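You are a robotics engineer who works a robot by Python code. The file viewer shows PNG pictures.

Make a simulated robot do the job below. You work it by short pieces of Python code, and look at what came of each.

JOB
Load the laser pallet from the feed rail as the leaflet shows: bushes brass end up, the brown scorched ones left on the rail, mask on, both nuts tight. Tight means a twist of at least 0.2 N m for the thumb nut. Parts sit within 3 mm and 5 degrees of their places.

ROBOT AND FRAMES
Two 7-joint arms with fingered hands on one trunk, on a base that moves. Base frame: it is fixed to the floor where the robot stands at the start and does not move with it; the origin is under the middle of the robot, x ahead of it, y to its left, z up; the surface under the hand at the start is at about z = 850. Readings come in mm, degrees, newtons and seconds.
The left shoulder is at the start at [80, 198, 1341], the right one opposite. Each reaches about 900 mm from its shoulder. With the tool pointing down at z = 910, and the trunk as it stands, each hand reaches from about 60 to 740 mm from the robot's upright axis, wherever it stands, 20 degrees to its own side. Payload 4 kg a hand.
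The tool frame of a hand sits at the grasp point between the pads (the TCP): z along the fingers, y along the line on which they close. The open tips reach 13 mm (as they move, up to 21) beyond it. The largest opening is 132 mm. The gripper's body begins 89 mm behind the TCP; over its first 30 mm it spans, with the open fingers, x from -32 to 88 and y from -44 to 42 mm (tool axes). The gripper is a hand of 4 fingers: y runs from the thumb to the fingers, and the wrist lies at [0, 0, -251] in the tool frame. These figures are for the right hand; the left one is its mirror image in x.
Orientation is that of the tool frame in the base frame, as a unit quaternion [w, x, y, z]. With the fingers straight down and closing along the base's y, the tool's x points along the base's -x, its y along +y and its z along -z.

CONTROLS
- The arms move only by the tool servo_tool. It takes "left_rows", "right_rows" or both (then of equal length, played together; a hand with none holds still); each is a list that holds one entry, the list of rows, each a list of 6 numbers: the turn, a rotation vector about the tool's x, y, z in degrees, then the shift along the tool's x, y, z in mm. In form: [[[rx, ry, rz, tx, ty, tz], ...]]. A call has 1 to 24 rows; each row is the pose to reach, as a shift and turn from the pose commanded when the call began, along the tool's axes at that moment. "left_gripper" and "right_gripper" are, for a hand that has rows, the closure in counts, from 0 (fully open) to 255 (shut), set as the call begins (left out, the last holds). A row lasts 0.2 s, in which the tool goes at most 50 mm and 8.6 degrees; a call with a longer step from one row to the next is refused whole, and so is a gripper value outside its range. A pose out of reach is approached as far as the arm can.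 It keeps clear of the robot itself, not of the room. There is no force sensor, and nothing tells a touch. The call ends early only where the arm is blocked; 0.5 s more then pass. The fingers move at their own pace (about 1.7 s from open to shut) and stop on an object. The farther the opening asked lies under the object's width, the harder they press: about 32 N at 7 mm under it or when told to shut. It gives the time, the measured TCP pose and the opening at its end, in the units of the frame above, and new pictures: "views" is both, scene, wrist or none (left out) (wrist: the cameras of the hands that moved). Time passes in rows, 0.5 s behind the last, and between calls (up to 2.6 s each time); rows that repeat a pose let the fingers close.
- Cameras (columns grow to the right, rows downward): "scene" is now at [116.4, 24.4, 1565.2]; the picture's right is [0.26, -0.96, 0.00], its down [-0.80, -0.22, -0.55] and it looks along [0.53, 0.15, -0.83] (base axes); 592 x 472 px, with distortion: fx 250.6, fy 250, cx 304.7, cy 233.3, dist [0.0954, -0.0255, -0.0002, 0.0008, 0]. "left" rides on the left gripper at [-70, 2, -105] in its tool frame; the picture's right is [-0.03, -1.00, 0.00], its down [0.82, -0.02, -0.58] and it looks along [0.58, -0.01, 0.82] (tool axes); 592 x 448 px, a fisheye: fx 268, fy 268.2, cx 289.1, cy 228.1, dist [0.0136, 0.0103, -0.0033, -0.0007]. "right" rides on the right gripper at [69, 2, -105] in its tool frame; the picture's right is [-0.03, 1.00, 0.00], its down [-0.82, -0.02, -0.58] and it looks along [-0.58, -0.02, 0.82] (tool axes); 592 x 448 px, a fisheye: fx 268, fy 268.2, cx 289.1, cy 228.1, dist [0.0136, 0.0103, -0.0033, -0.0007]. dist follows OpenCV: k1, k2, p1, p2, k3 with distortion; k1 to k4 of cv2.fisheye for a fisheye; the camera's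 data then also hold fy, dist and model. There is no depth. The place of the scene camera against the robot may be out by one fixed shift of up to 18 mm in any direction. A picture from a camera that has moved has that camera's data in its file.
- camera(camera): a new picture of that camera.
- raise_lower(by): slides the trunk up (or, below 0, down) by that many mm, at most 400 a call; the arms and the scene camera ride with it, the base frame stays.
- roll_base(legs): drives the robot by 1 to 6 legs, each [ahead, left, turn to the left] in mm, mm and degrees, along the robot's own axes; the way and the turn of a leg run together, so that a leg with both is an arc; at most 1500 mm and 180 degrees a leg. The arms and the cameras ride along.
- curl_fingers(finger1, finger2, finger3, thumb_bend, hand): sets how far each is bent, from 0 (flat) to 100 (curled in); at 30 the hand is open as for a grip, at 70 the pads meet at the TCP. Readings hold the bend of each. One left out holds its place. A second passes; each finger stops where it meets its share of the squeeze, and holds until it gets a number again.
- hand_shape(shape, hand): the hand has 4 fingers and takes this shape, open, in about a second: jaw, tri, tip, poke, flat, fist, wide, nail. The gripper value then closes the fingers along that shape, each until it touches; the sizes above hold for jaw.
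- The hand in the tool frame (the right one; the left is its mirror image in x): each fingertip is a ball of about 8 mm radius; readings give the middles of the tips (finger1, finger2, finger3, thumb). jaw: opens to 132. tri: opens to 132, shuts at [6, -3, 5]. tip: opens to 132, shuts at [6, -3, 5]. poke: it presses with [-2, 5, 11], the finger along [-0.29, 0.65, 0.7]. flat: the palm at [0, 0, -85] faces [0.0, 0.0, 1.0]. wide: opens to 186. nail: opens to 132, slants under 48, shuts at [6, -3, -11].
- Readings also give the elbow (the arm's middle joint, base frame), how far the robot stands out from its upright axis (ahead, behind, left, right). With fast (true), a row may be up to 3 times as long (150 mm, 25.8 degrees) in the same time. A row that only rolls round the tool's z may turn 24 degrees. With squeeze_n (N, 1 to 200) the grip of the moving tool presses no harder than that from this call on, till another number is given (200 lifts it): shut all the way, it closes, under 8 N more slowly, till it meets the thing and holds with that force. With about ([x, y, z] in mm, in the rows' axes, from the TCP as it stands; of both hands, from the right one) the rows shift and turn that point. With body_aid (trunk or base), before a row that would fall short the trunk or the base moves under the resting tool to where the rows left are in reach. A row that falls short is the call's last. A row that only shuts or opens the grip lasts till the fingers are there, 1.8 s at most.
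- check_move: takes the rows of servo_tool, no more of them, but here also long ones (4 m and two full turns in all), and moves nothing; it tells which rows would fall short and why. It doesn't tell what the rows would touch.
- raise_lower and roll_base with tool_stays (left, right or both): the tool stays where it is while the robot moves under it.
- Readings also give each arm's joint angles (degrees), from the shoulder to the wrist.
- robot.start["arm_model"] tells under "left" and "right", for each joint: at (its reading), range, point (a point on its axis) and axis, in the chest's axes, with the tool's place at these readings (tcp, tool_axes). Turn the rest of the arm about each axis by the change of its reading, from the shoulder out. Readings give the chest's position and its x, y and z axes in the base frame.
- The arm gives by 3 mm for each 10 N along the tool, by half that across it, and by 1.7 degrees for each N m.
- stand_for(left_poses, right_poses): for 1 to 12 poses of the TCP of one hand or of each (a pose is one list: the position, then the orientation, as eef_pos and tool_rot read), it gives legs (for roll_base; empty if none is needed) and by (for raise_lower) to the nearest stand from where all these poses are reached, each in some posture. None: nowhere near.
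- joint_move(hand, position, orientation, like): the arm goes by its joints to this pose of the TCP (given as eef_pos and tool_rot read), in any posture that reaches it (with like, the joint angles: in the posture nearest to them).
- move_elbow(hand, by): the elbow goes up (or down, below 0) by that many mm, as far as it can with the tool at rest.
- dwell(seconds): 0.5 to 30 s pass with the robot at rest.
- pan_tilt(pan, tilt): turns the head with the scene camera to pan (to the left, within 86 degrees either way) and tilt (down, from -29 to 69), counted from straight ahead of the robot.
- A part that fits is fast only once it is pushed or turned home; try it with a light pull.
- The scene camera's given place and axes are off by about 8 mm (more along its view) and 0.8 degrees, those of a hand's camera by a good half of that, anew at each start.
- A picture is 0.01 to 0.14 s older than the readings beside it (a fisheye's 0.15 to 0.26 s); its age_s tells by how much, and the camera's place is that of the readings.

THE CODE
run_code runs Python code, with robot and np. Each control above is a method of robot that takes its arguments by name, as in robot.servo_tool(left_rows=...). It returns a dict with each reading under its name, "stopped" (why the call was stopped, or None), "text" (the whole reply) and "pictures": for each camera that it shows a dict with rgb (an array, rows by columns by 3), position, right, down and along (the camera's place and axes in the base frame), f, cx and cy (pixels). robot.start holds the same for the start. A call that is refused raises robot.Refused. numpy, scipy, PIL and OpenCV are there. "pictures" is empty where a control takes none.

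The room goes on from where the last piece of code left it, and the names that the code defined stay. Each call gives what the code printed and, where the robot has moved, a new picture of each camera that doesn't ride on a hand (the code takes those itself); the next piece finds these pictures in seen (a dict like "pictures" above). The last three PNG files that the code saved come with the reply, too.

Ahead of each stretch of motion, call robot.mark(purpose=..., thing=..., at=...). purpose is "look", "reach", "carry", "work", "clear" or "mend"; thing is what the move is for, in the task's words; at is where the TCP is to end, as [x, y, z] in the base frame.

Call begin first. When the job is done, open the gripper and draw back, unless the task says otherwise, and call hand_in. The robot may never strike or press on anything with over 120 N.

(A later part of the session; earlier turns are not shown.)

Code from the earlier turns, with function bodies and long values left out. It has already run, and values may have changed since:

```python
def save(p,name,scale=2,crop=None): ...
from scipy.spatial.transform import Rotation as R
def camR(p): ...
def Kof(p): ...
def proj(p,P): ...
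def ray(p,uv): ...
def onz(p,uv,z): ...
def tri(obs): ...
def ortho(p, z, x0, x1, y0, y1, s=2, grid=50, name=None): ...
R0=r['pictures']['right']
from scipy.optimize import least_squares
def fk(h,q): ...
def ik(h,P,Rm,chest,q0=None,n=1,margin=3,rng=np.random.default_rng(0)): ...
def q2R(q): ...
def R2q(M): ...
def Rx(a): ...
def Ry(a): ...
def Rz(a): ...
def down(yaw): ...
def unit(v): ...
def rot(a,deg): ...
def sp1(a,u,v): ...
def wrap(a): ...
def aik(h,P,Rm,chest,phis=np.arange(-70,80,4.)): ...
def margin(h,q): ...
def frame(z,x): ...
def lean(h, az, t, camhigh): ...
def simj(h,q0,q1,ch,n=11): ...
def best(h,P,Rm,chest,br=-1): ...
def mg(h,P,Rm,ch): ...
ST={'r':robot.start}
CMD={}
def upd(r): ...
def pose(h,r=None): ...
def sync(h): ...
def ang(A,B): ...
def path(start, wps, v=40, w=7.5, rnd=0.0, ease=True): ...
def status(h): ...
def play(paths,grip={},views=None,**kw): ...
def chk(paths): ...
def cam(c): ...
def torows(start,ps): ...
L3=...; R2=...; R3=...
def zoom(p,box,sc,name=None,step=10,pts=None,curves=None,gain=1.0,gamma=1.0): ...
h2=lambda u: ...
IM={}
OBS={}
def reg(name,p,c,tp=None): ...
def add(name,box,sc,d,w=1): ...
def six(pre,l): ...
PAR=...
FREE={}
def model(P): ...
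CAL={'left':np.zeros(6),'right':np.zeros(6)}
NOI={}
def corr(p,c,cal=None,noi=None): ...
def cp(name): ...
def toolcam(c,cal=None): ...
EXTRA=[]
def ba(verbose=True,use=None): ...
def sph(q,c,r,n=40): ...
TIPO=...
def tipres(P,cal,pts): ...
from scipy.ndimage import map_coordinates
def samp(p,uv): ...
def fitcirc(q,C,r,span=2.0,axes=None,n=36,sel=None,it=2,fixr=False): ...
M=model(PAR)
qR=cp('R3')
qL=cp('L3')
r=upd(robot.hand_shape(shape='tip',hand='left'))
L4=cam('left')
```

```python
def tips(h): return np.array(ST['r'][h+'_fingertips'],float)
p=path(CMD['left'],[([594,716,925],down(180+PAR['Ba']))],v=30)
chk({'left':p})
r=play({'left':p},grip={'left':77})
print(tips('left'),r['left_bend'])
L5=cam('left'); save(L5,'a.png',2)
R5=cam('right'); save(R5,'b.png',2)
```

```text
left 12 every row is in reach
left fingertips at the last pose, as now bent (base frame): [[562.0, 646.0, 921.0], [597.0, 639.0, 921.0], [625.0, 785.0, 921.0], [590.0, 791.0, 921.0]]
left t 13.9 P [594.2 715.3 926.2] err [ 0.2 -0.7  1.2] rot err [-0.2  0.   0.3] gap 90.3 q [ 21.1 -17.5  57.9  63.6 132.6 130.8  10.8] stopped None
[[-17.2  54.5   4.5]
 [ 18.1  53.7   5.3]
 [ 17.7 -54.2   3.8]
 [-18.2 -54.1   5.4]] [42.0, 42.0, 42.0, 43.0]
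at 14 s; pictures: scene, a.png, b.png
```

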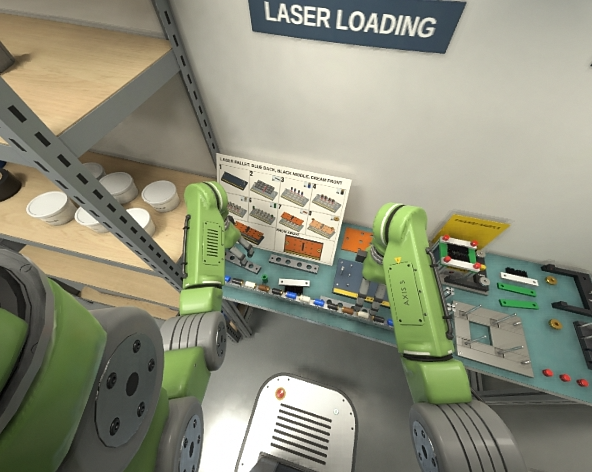

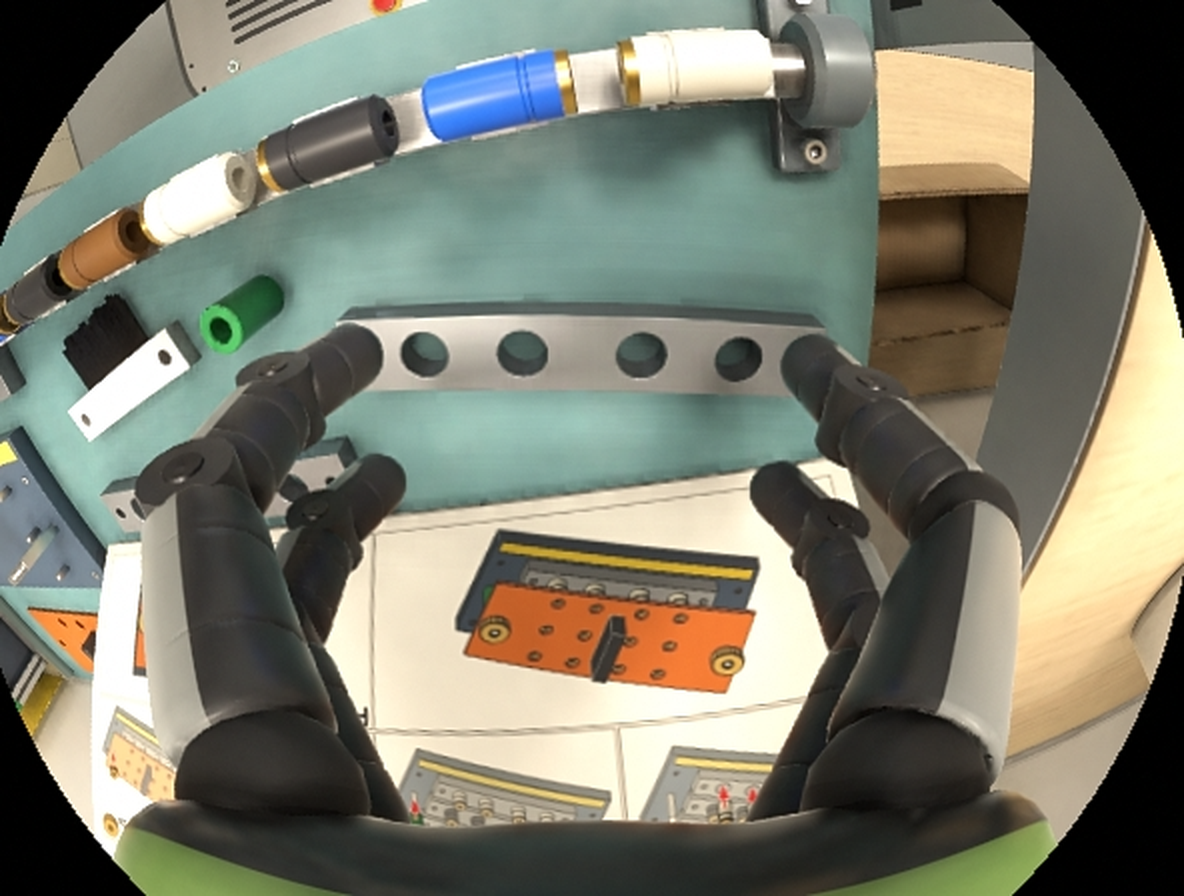

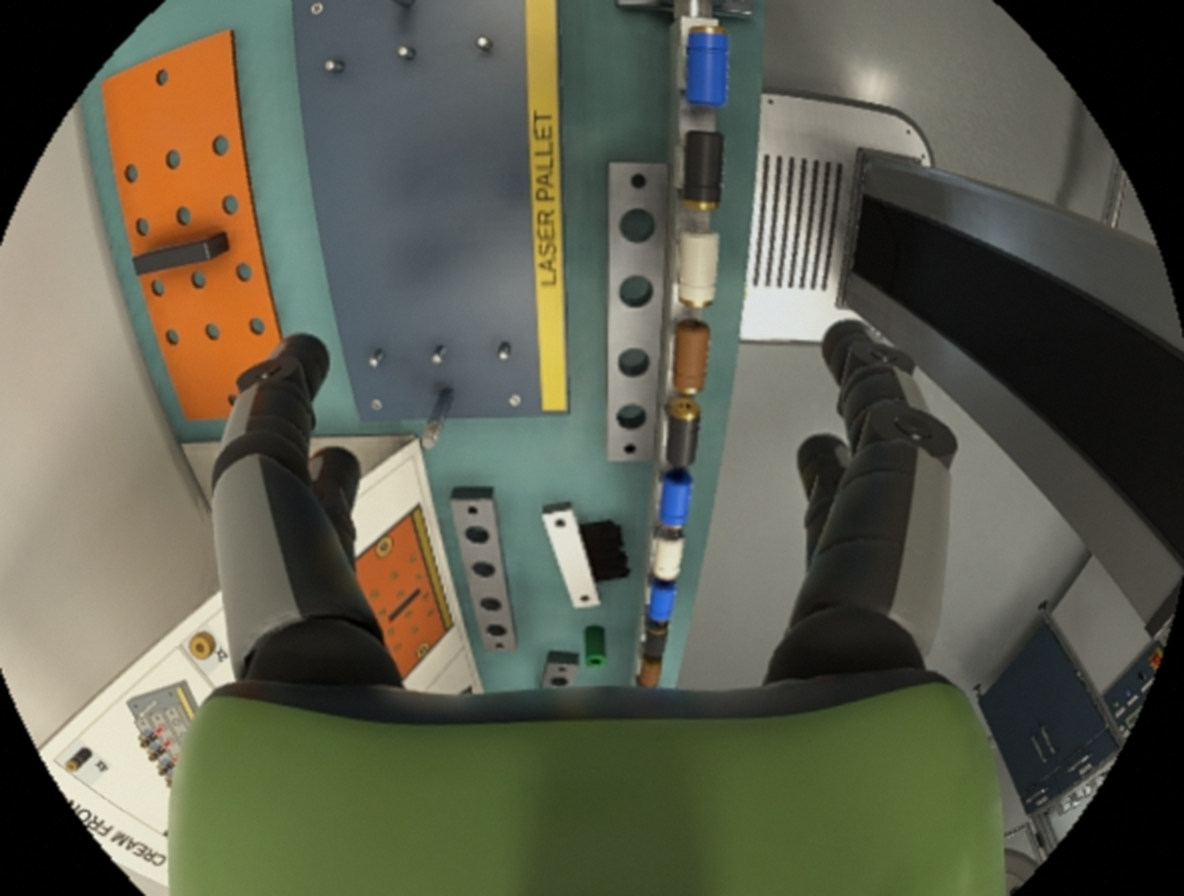

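```python
def onplane(q,uv,n,d):
    r_=ray(q,uv); n=np.array(n,float); t=(d-np.array(q['position'])@n)/(r_@n); return q['position']+r_*t[:,None]
qt=toolcam('left')
for xx in (-24,-27,-30):
    print(xx,'L5 hubs',onplane(qt,[h2((266,368)),h2((185,467)),h2((872,382))],[1,0,0],xx).tolist(),'\n   open',onplane(qt,[h2((234,373)),h2((190,465)),h2((927,387))],[1,0,0],xx))
print('far', onplane(qt,[h2((311,511)),h2((841,519))],[1,0,0],9))
zoom(L5,(50,140,250,300),7,'a.png',20,gamma=0.55,curves=[sph(qt,c,8) for c in tips('left')])
zoom(L5,(350,140,550,300),7,'b.png',20,gamma=0.55,curves=[sph(qt,c,8) for c in tips('left')])
```

```text
-24 L5 hubs [[-24.0, 65.62865603940584, -10.581454590723467], [-24.0, 63.214421624315655, -44.82606058553729], [-24.0, -59.5900776178349, -11.109198331830171]] 
   open [[-24.   73.  -12.3]
 [-24.   62.5 -44.3]
 [-24.  -74.4 -11.2]]
-27 L5 hubs [[-27.0, 61.26028476728218, -16.80414980289133], [-27.0, 59.01259716322534, -48.68637959766398], [-27.0, -55.320190466545576, -17.295486956230604]] 
   open [[-27.   68.1 -18.4]
 [-27.   58.3 -48.2]
 [-27.  -69.1 -17.4]]
-30 L5 hubs [[-30.0, 56.891913495158526, -23.02684501505918], [-30.0, 54.81077270213502, -52.546698609790674], [-30.0, -51.050303315256244, -23.481775580631037]] 
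   open [[-30.   63.3 -24.5]
 [-30.   54.2 -52.1]
 [-30.  -63.8 -23.5]]
far [[  9.   61.  -17. ]
 [  9.  -60.8 -16.2]]
at 14 s; pictures: a.png, b.png
```

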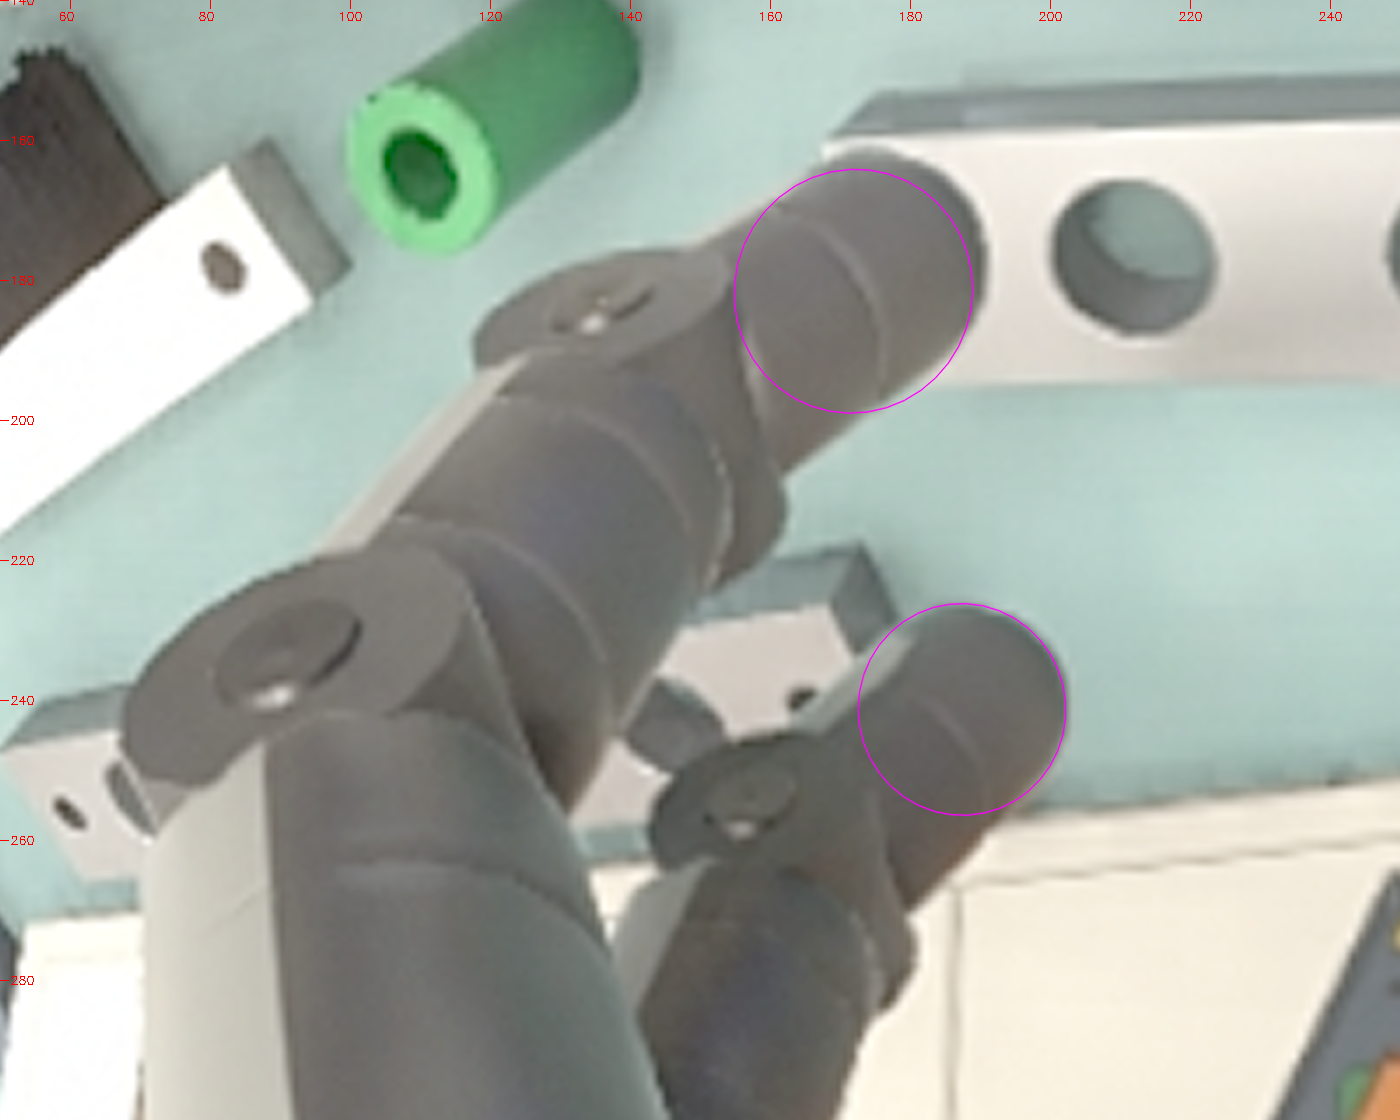

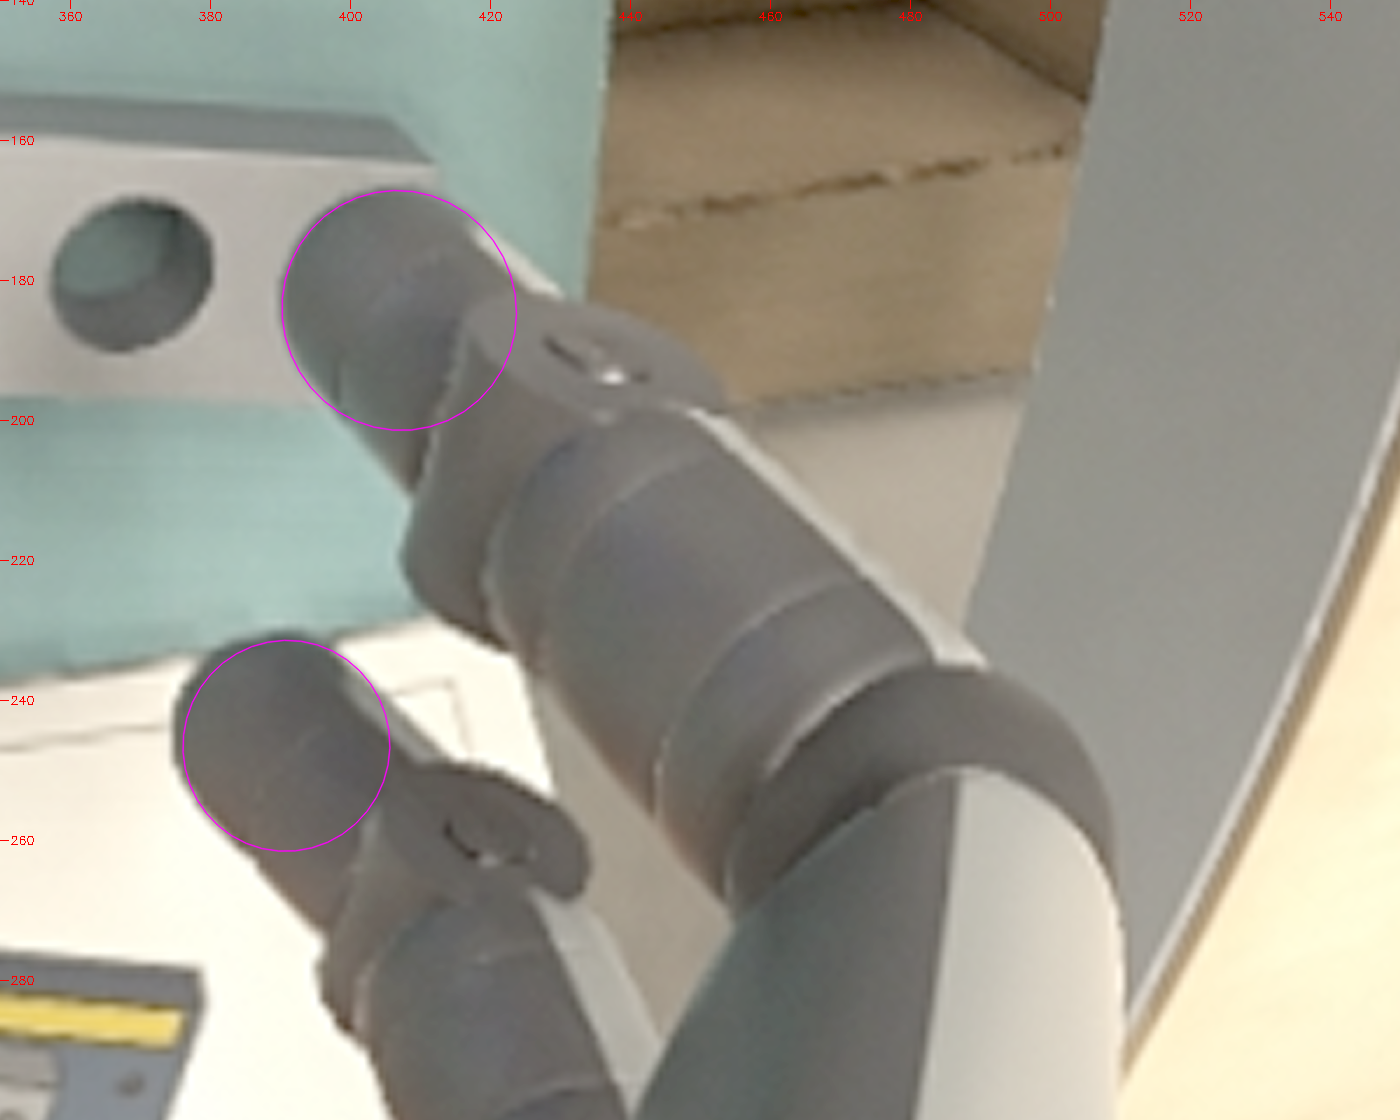

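```python
r=upd(robot.curl_fingers(finger2=100,finger3=100,hand='left'))
print(tips('left'),r['left_bend'],r['left_finger_gap'],r['left_shape'],r['stopped'])
L6=cam('left'); zoom(L6,(0,0,592,448),2,'a.png',50,gamma=0.7,curves=[sph(qt,c,8) for c in tips('left')])
```

```text
[[-17.2  54.5   4.5]
 [ 17.8   4.7  -4.2]
 [ 18.2  -4.7  -3.9]
 [-18.2 -54.1   5.4]] [42.0, 74.0, 74.0, 44.0] 92.7 fingers None
at 15 s; pictures: scene, a.png
```

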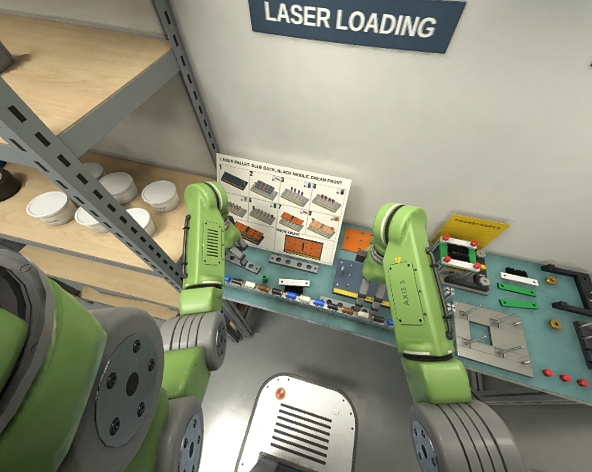

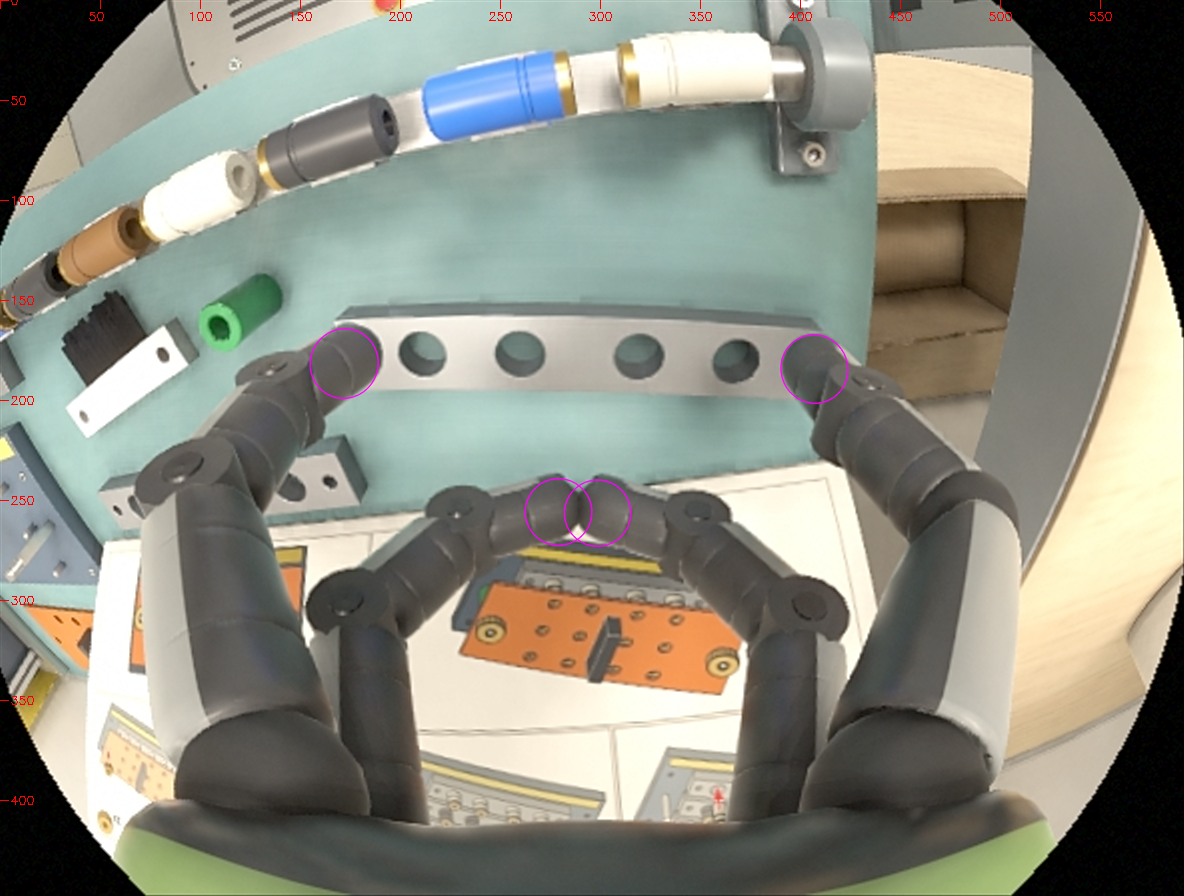

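```python
def shot(h,name):
    p=cam(h); reg(name,p,h,pose(h)); return p
def auto(name,keys,pts=None,span=2.5,show=True):
    q=cp(name); pts=pts or {**model(PAR),**FREE}
    for k in keys:
        rr=3.45 if k[-1] in '05' else 8.62
        C,r_,e=fitcirc(q,pts[k],rr,span,it=1,fixr=True); C,r_,e=fitcirc(q,C,rr,1.0)
        ok=e<0.2 and abs(r_-rr)<0.45
        if show: print(k,(C-pts[k])[:2].round(2).tolist(),round(2*r_,2),round(e,2),'' if ok else 'BAD',end='; ')
        if ok: OBS[name][k]=(proj(q,C)[0],1.5)
    if show: print()
def truepose(name):
    P,Rm=IM[name]['tp']; n=NOI.get(name,np.zeros(6)); return P+n[:3],R.from_rotvec(n[3:],degrees=True).as_matrix()@Rm
def loc(name,pts=None,sg=(0.9,0.15)):
    pts=pts or {**model(PAR),**FREE}; ks=[k for k in OBS[name] if k in pts]
    def f(n):
        q=corr(IM[name]['p'],IM[name]['c'],None,n)
        return np.r_[((proj(q,[pts[k] for k in ks])-[OBS[name][k][0] for k in ks])/0.25).ravel(),n[:3]/sg[0],n[3:]/sg[1]]
    so=least_squares(f,np.zeros(6),loss='soft_l1',f_scale=2); NOI[name]=so.x
    print('loc',name,so.x.round(2).tolist(),'rms %.2f'%(np.sqrt((so.fun[:-6]**2).mean())*.25)); return truepose(name)
shot('left','L6'); auto('L6',['B1','B2','B3','B4'])
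OBS['L6']['sp1']=(np.array([50+421/7,140+174/7]),1)
print(proj(cp('L6'),[FREE['sp1'],FREE['br1'],FREE['br0']]))
zoom(IM['L6']['p'],(20,120,220,280),7,'a.png',20,pts=proj(cp('L6'),[FREE['sp1'],FREE['br1'],FREE['br0'],M['A5'],M['A4'],M['B1']]))
```

```text
B1 [0.31, 0.36] 17.17 0.08 ; B2 [0.23, 0.06] 17.06 0.06 ; B3 [0.1, -0.11] 17.09 0.1 ; B4 [0.07, -0.32] 16.98 0.07 ; 
[[108.4 163.4]
 [ 80.1 177.2]
 [ 40.7 208.1]]
at 15 s; pictures: a.png
```

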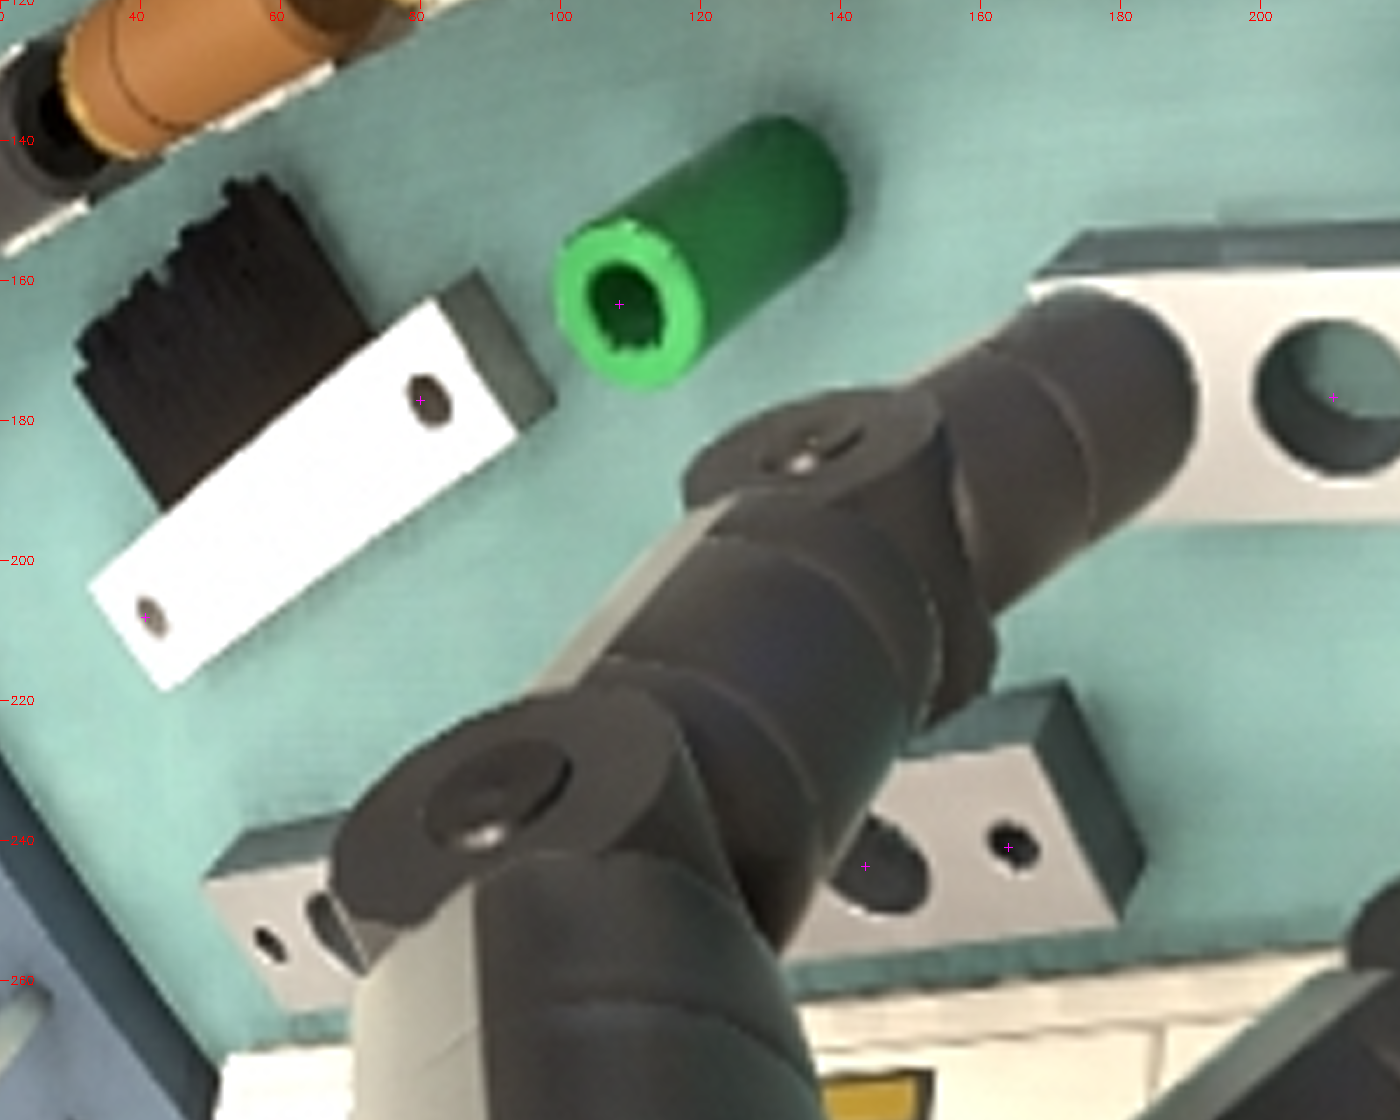

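```python
add('L6',(20,120),7,{'sp1':(627,306),'br1':(430,400),'br0':(152,616),'A5':(1014,845),'A0':(270,944)})
ba()
GP={'left':np.array([-18,0,5.2]),'right':np.array([18,0,5.2])}
def at(h,X,Rm,g=None): return (np.array(X,float)-Rm@(GP[h] if g is None else np.array(g)),Rm)
def stripR(h,a,tilt): return Rz(a)@lean(h,180,tilt,False)
CMD['left']=truepose('L6')
Rb=stripR('left',PAR['Ba'],4); X=np.array([PAR['Bx'],PAR['By'],PAR['zs']])
print(Rb.round(2),ang(Rb,CMD['left'][1]))
p=path(CMD['left'],[at('left',X+[0,0,20],Rb)+(20,),at('left',X+[0,0,0],Rb)+(8,)],rnd=0.5)
r=play({'left':p},squeeze_n=15); print(tips('left'),r['left_bend'])
shot('left','L7'); zoom(IM['L7']['p'],(120,100,470,280),4,'a.png',20,gamma=0.8)
```

```text
{'Ax': (639.25, 0.55), 'Ay': (526.23, 0.49), 'Aa': (-0.46, 0.12), 'Bx': (602.75, 0.6), 'By': (715.02, 0.58), 'Ba': (-10.81, 0.12), 'Cx': (537.58, 0.54), 'Cy': (328.73, 0.47), 'Ca': (-0.37, 0.12), 'zs': (861.02, 0.75), 'd1': (20.01, 0.08), 'd2': (54.12, 0.13), 'd3': (76.17, 0.13), 'Px': (640.08, 0.54), 'Py': (260.84, 0.47), 'Pa': (-0.4, 0.09), 'zp': (852.0, 200.0), 'zpin': (872.15, 0.79), 'row': (35.12, 0.12), 'ds': (102.73, 0.29), 'zt': (910.06, 0.79), 'rt': (8.14, 0.22)}
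left [0.35, -0.2, 5.34, -0.24, 0.01, -0.0] [0.46, 0.49, 0.38, 0.15, 0.14, 0.1]
right [-2.42, 5.14, -10.32, -0.02, 0.95, 0.32] [0.4, 0.47, 0.43, 0.12, 0.11, 0.09]
R0 rms 0.14 [-0.15, 0.48, -0.05, -0.08, -0.07, 0.06] []
R1 rms 0.20 [-1.05, 0.15, 0.83, 0.07, 0.02, -0.01] [('tL', [1.0, 0.5])]
R3 rms 0.12 [1.19, -0.84, -1.62, -0.03, 0.04, 0.08] []
L3 rms 0.11 [0.38, 0.04, -0.12, -0.05, 0.01, 0.05] []
L6 rms 0.05 [-0.31, 0.09, 0.6, -0.02, -0.0, -0.01] []
{'sFR': [601.4, 153.1, 861.4], 'sBR': [683.7, 152.2, 861.9], 'sFL': [603.0, 369.9, 861.2], 'sBL': [684.8, 368.6, 861.9], 'br0': [582.2, 466.3, 857.1], 'yL0': [574.6, 376.9, 862.2], 'yL1': [588.5, 376.5, 862.2], 'br1': [567.2, 545.1, 857.3], 'sp1': [559.7, 600.5, 879.3]}
[[ 1.  -0.2  0.1]
 [-0.2 -1.  -0. ]
 [ 0.1 -0.  -1. ]] 3.994369728405118
left t 16.7 P [621.  712.9 868.3] err [1.  1.2 0.8] rot err [ 0.  -0.1  0. ] gap 92.1 q [ 20.4 -11.4  44.8  63.2 144.6 113.7  21.6] stopped None
[[-18.2  53.5   5. ]
 [ 18.1   6.7  -5.9]
 [ 18.3  -6.5  -4.4]
 [-18.2 -54.1   5.4]] [43.0, 74.0, 74.0, 44.0]
at 17 s; pictures: scene, a.png
```

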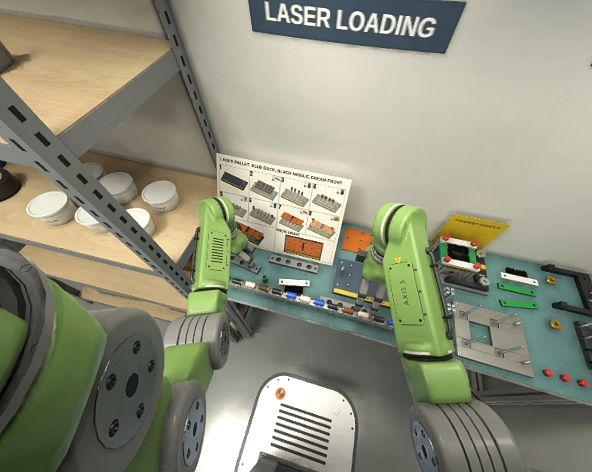

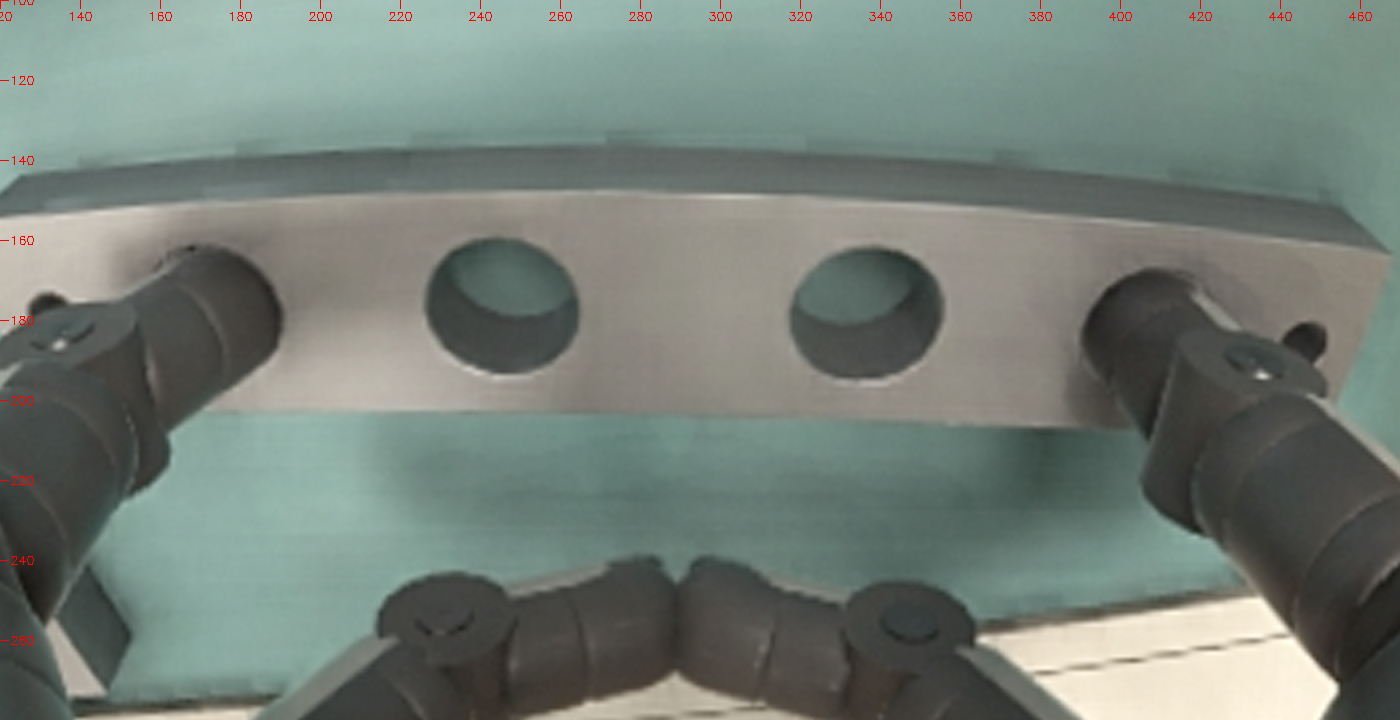

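```python
def edgefit(views,x0,sig,spans=(4,2.5,1.5),fs=0.3,thr=2.0):
    # views: list of (camera, fn(x)->(points Nx3, tangents Nx3))
    x=np.array(x0,float); x00=x.copy(); sig=np.array(sig,float)
    for sp in spans:
        dat=[]
        for q,fn in views:
            X,Tn=fn(x); u=proj(q,X); t=proj(q,X+Tn*0.2)-u; t/=np.linalg.norm(t,axis=1)[:,None]+1e-12; n=np.c_[-t[:,1],t[:,0]]
            ss=np.linspace(-sp,sp,int(sp*10)+1); uv=u[:,None,:]+n[:,None,:]*ss[None,:,None]
            v=(samp(q,uv)+samp(q,uv+t[:,None,:]*.7)+samp(q,uv-t[:,None,:]*.7))/3
            g=np.linalg.norm(np.gradient(v,ss,axis=1),axis=2); i=g.argmax(1); ar=np.arange(len(i))
            ok=(i>0)&(i<len(ss)-1)&(g[ar,i]>thr)&(u[:,0]>3)&(u[:,0]<588)&(u[:,1]>3)&(u[:,1]<444)
            dat.append((u+n*ss[i][:,None],n,ok))
        def f(x):
            return np.concatenate([(((proj(q,fn(x)[0])-e)*n).sum(1)*ok)/fs for (q,fn),(e,n,ok) in zip(views,dat)]+[(x-x00)/sig])
        so=least_squares(f,x,loss='cauchy',f_scale=1.5); x=so.x
    ok=np.concatenate([d[2] for d in dat]); res=np.abs(so.fun[:len(ok)][ok])*fs
    sd=np.sqrt(np.diag(np.linalg.inv(so.jac.T@so.jac)))
    return x,dict(n=int(ok.sum()),N=len(ok),med=round(float(np.median(res)),2),inl=round(float((res<0.6).mean()),2),sd=sd.round(2).tolist())
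def circ(C,r,a,b,t):
    t=np.radians(t); return C+r*(np.outer(np.cos(t),a)+np.outer(np.sin(t),b)), -np.outer(np.sin(t),a)+np.outer(np.cos(t),b)
def seg(A,B,n):
    A=np.array(A,float);B=np.array(B,float); return A+np.outer(np.linspace(0,1,n),B-A), np.tile(unit(B-A),(n,1))
def cat(l): return np.concatenate([a for a,b in l]),np.concatenate([b for a,b in l])
EX,EY,EZ=np.eye(3)
def place(geo,T0):
    def fn(x):
        Rm=R.from_rotvec(x[3:6],degrees=True).as_matrix()@T0[1]; return geo[0]@Rm.T+T0[0]+x[:3],geo[1]@Rm.T
    return fn
def applyx(T0,x): return T0[0]+x[:3],R.from_rotvec(x[3:6],degrees=True).as_matrix()@T0[1]
full=np.arange(0,360,10)
SGEO=cat([circ(np.array([0,d,0]),8.6,EX,EY,full) for d in (-20,20)]+[seg([-14,-84,0],[-14,84,0],50),seg([14,-45,0],[14,45,0],30),seg([-14,-84,-12],[-14,84,-12],30)]+[circ(np.array([0,d,0]),3.5,EX,EY,np.arange(130,240,15)) for d in (-76.1,76.1)]+[seg([-13,d,0],[-2,d,0],6) for d in(-85,85)])
def inv(T): return -T[1].T@T[0],T[1].T
def mul(A,B): return A[0]+A[1]@B[0],A[1]@B[1]
def tcam(h,p): q=toolcam(h); q['rgb']=p['rgb']; return q
def strip_in_tool(h,p,T0,name=None):
    q=tcam(h,p); x,info=edgefit([(q,place(SGEO,T0))],np.zeros(6),[3,3,3,3,8,3],spans=(6,4,2,1.2)); T=applyx(T0,x)
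    print('strip in tool',T[0].round(2).tolist(),'d',x.round(2).tolist(),info)
    if name: zoom(p,(90,100,500,280),4,name,20,pts=proj(q,place(SGEO,T)(np.zeros(6))[0]),gamma=0.8)
    return T
T0=mul(inv(CMD['left']),(X,Rz(PAR['Ba'])))
TB=strip_in_tool('left',IM['L7']['p'],T0,'a.png')
```

```text
strip in tool [-18.67, -0.14, 5.55] d [-0.67, -0.14, 0.35, -0.01, -1.66, -0.13] {'n': 208, 'N': 210, 'med': 0.2, 'inl': 0.93, 'sd': [0.03, 0.03, 0.07, 0.07, 0.17, 0.04]}
at 17 s; pictures: a.png
```

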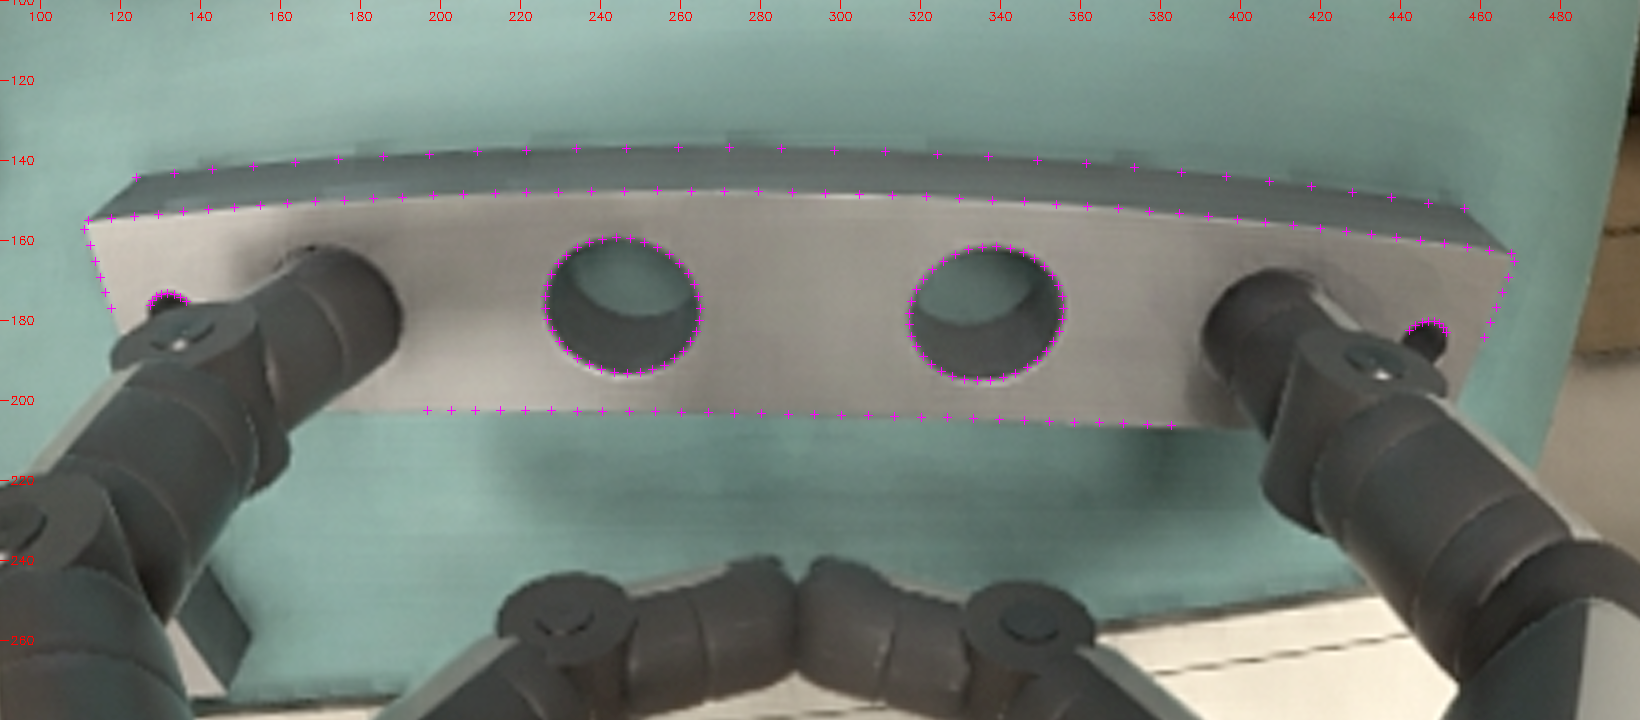

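```python
r=upd(robot.curl_fingers(finger1=52,thumb_bend=53,hand='left')); print(tips('left'),r['left_bend'],r['left_finger_gap'])
TB=strip_in_tool('left',cam('left'),TB)
robot.mark(purpose='carry',thing='nest strip',at=[623,261,880])
p=path(CMD['left'],[at('left',X+[0,0,12],Rb)+(8,),at('left',X+[0,-5,75],Rb)+(25,)],rnd=0.5)
r=play({'left':p}); print(tips('left'),r['left_bend'])
pp=shot('left','L8'); TB=strip_in_tool('left',pp,TB,'a.png')
```

```text
[[-17.8  63.1   3.5]
 [ 18.1   6.7  -5.9]
 [ 18.3  -6.5  -4.4]
 [-17.7 -39.1   5.5]] [37.0, 74.0, 74.0, 51.0] 86.7
strip in tool [-18.94, 0.09, 1.6] d [-0.27, 0.23, -3.95, 0.65, -0.66, -0.12] {'n': 172, 'N': 210, 'med': 0.24, 'inl': 0.81, 'sd': [0.04, 0.06, 0.08, 0.09, 0.16, 0.04]}
left t 19.4 P [618.6 707.  939.5] err [-1.4  0.3 -3. ] rot err [ 0.1 -0.3  0. ] gap 86.7 q [ 19.7 -15.9  56.1  66.6 135.6 129.1  13.7] stopped None
[[-17.8  63.1   3.5]
 [ 18.1   6.7  -5.9]
 [ 18.3  -6.5  -4.4]
 [-17.8 -37.4   5.1]] [37.0, 74.0, 74.0, 51.0]
strip in tool [-18.86, 0.14, 1.91] d [0.08, 0.04, 0.31, 0.14, 0.41, -0.07] {'n': 164, 'N': 210, 'med': 0.27, 'inl': 0.85, 'sd': [0.04, 0.05, 0.08, 0.09, 0.17, 0.04]}
at 19 s; pictures: scene, a.png
```

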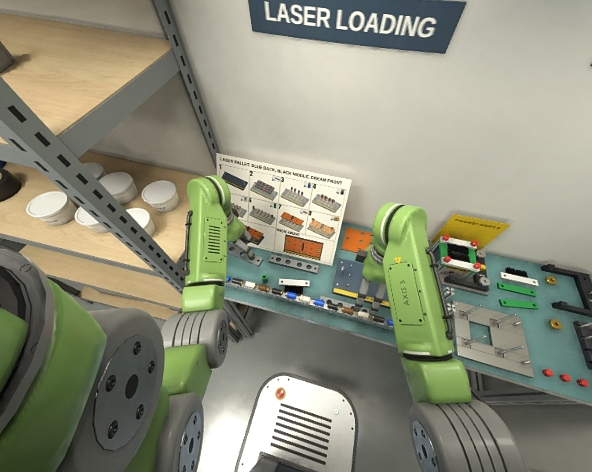

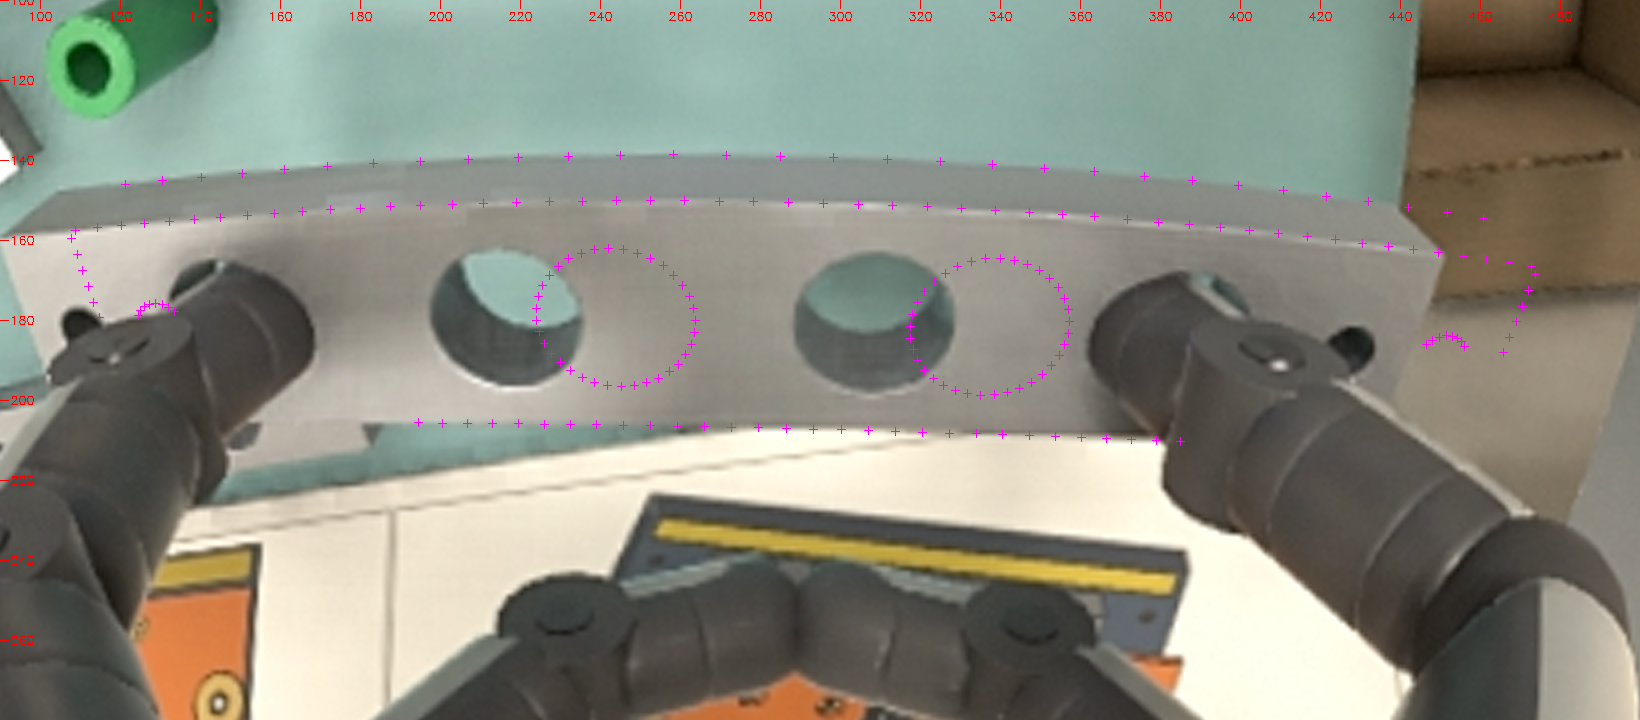

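```python
TB=strip_in_tool('left',pp,(np.array([-18.7,12.7,3.5]),TB[1]),'a.png')
print(mul(pose('left'),TB)[0],R.from_matrix(mul(pose('left'),TB)[1]).as_euler('xyz',degrees=True))
print(ST['r']['text'])
```

```text
strip in tool [-18.5, 12.5, 2.84] d [0.2, -0.2, -0.66, -0.36, 0.72, 0.13] {'n': 204, 'N': 210, 'med': 0.21, 'inl': 0.9, 'sd': [0.04, 0.03, 0.08, 0.08, 0.17, 0.04]}
[598.3 698.1 935.3] [  0.6   0.9 -10.5]
time_s: 19.4
left_eef_pos: [618.6, 707.0, 939.5]
left_tool_rot: [0.002, 0.995, -0.094, 0.037]
left_finger_gap: 86.7
left_shape: fingers
left_bend: [37.0, 74.0, 74.0, 51.0]
left_fingertips: [[-17.8, 63.1, 3.5], [18.1, 6.7, -5.9], [18.3, -6.5, -4.4], [-17.8, -37.4, 5.1]]
left_joint angles: [19.7, -15.9, 56.1, 66.6, 135.6, 129.1, 13.7]
left_elbow: [314.7, 606.5, 1135.1]
right_eef_pos: [567.2, 297.9, 1008.0]
right_tool_rot: [0.002, -0.705, 0.709, -0.001]
right_finger_gap: 132.1
right_shape: jaw
right_bend: [30.0, 30.0, 30.0, 30.0]
right_fingertips: [[18.3, 73.8, 5.3], [-18.9, 74.9, 5.0], [-18.4, -73.2, 4.7], [17.6, -74.4, 4.6]]
right_joint angles: [-19.1, -38.4, 92.2, 53.5, 128.7, 136.2, -31.8]
right_elbow: [276.1, 195.0, 1201.3]
left joints allow a turn about the tool's z of: [190.0, -170.0]
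trunk travel left (down, up): [-818.0, 22.0]
robot x, y, heading: [147.5, 381.2, 0.0]
stands out: [508.0, 275.0, 403.0, 301.0]
chest position: [151.8, 380.1, 1404.4]
chest axes: [[1.0, -0.0002, -0.0017], [0.0002, 1.0, -0.0005], [0.0017, 0.0005, 1.0]]
head pan, tilt: [15.3, 56.5]
at 19 s; pictures: a.png
```

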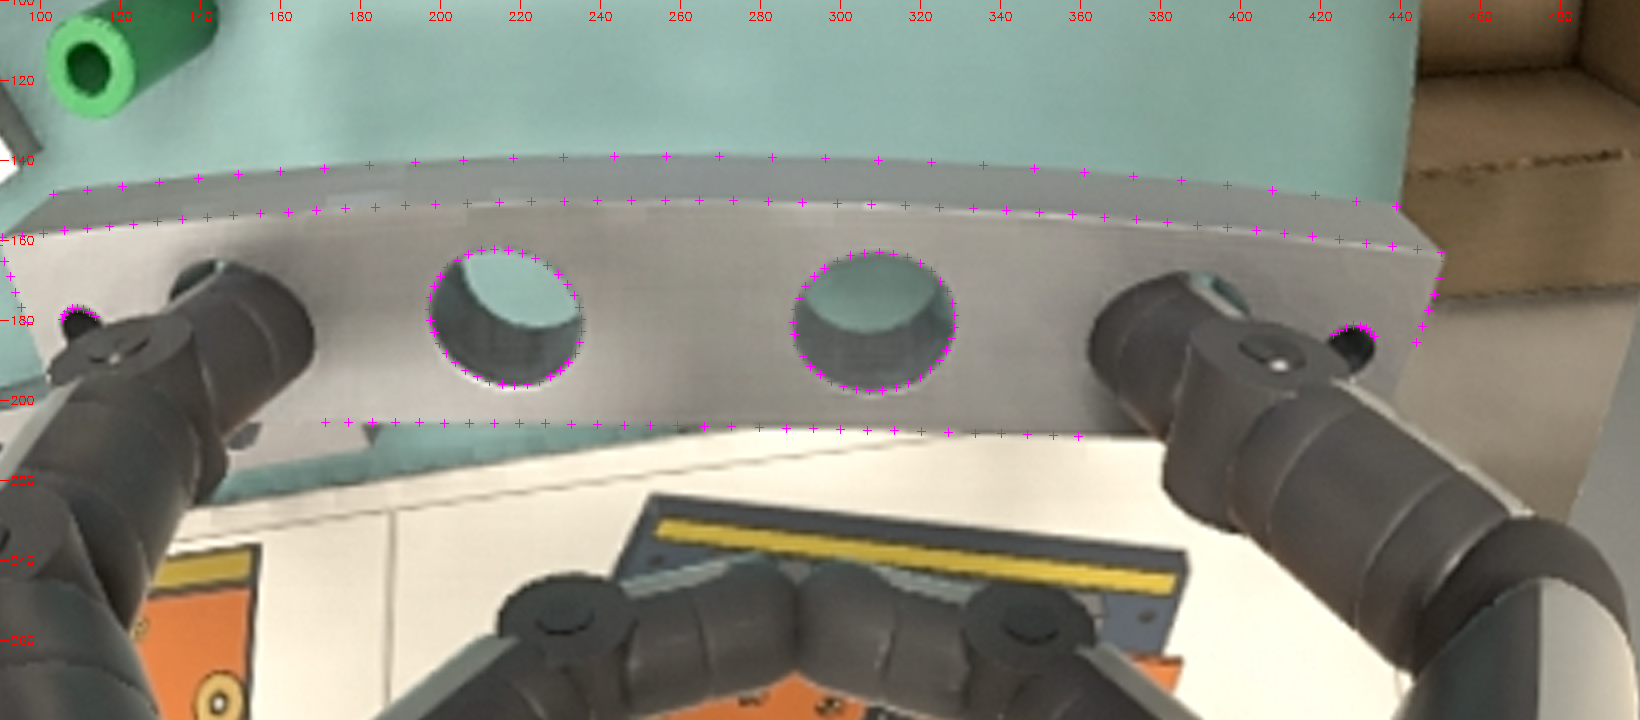

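```python
reg('R2',R2,'right')
print(tri([(cp('R2'),(228.7,327.7)),(cp('R0'),(445.2,32.6))]))
print(tri([(cp('R3'),(342,202.4)),(cp('R0'),(541.7,67.7)),(cp('R1'),(509.5,62.3))]))
print(tri([(cp('L3'),(227,148.4)),(cp('L6'),(193.5,61))]))
# rail end corners (top face, +y end): L3 and L6
zoom(IM['L6']['p'],(110,0,450,110),5,'a.png',20)
zoom(R0,(390,0,560,80),9,'b.png',20)
zoom(L3,(200,20,260,140),10,'c.png',10)
```

```text
(array([514.3, 184.6, 899.2]), [array([-0., -0.]), array([ 0., -0.])])
(array([517.1, 352.2, 903.2]), [array([0. , 0.2]), array([0.2, 0.1]), array([-0.3, -0.1])])
(array([518.4, 685.4, 901. ]), [array([ 0., -0.]), array([-0.,  0.])])
at 19 s; pictures: a.png, b.png, c.png
```

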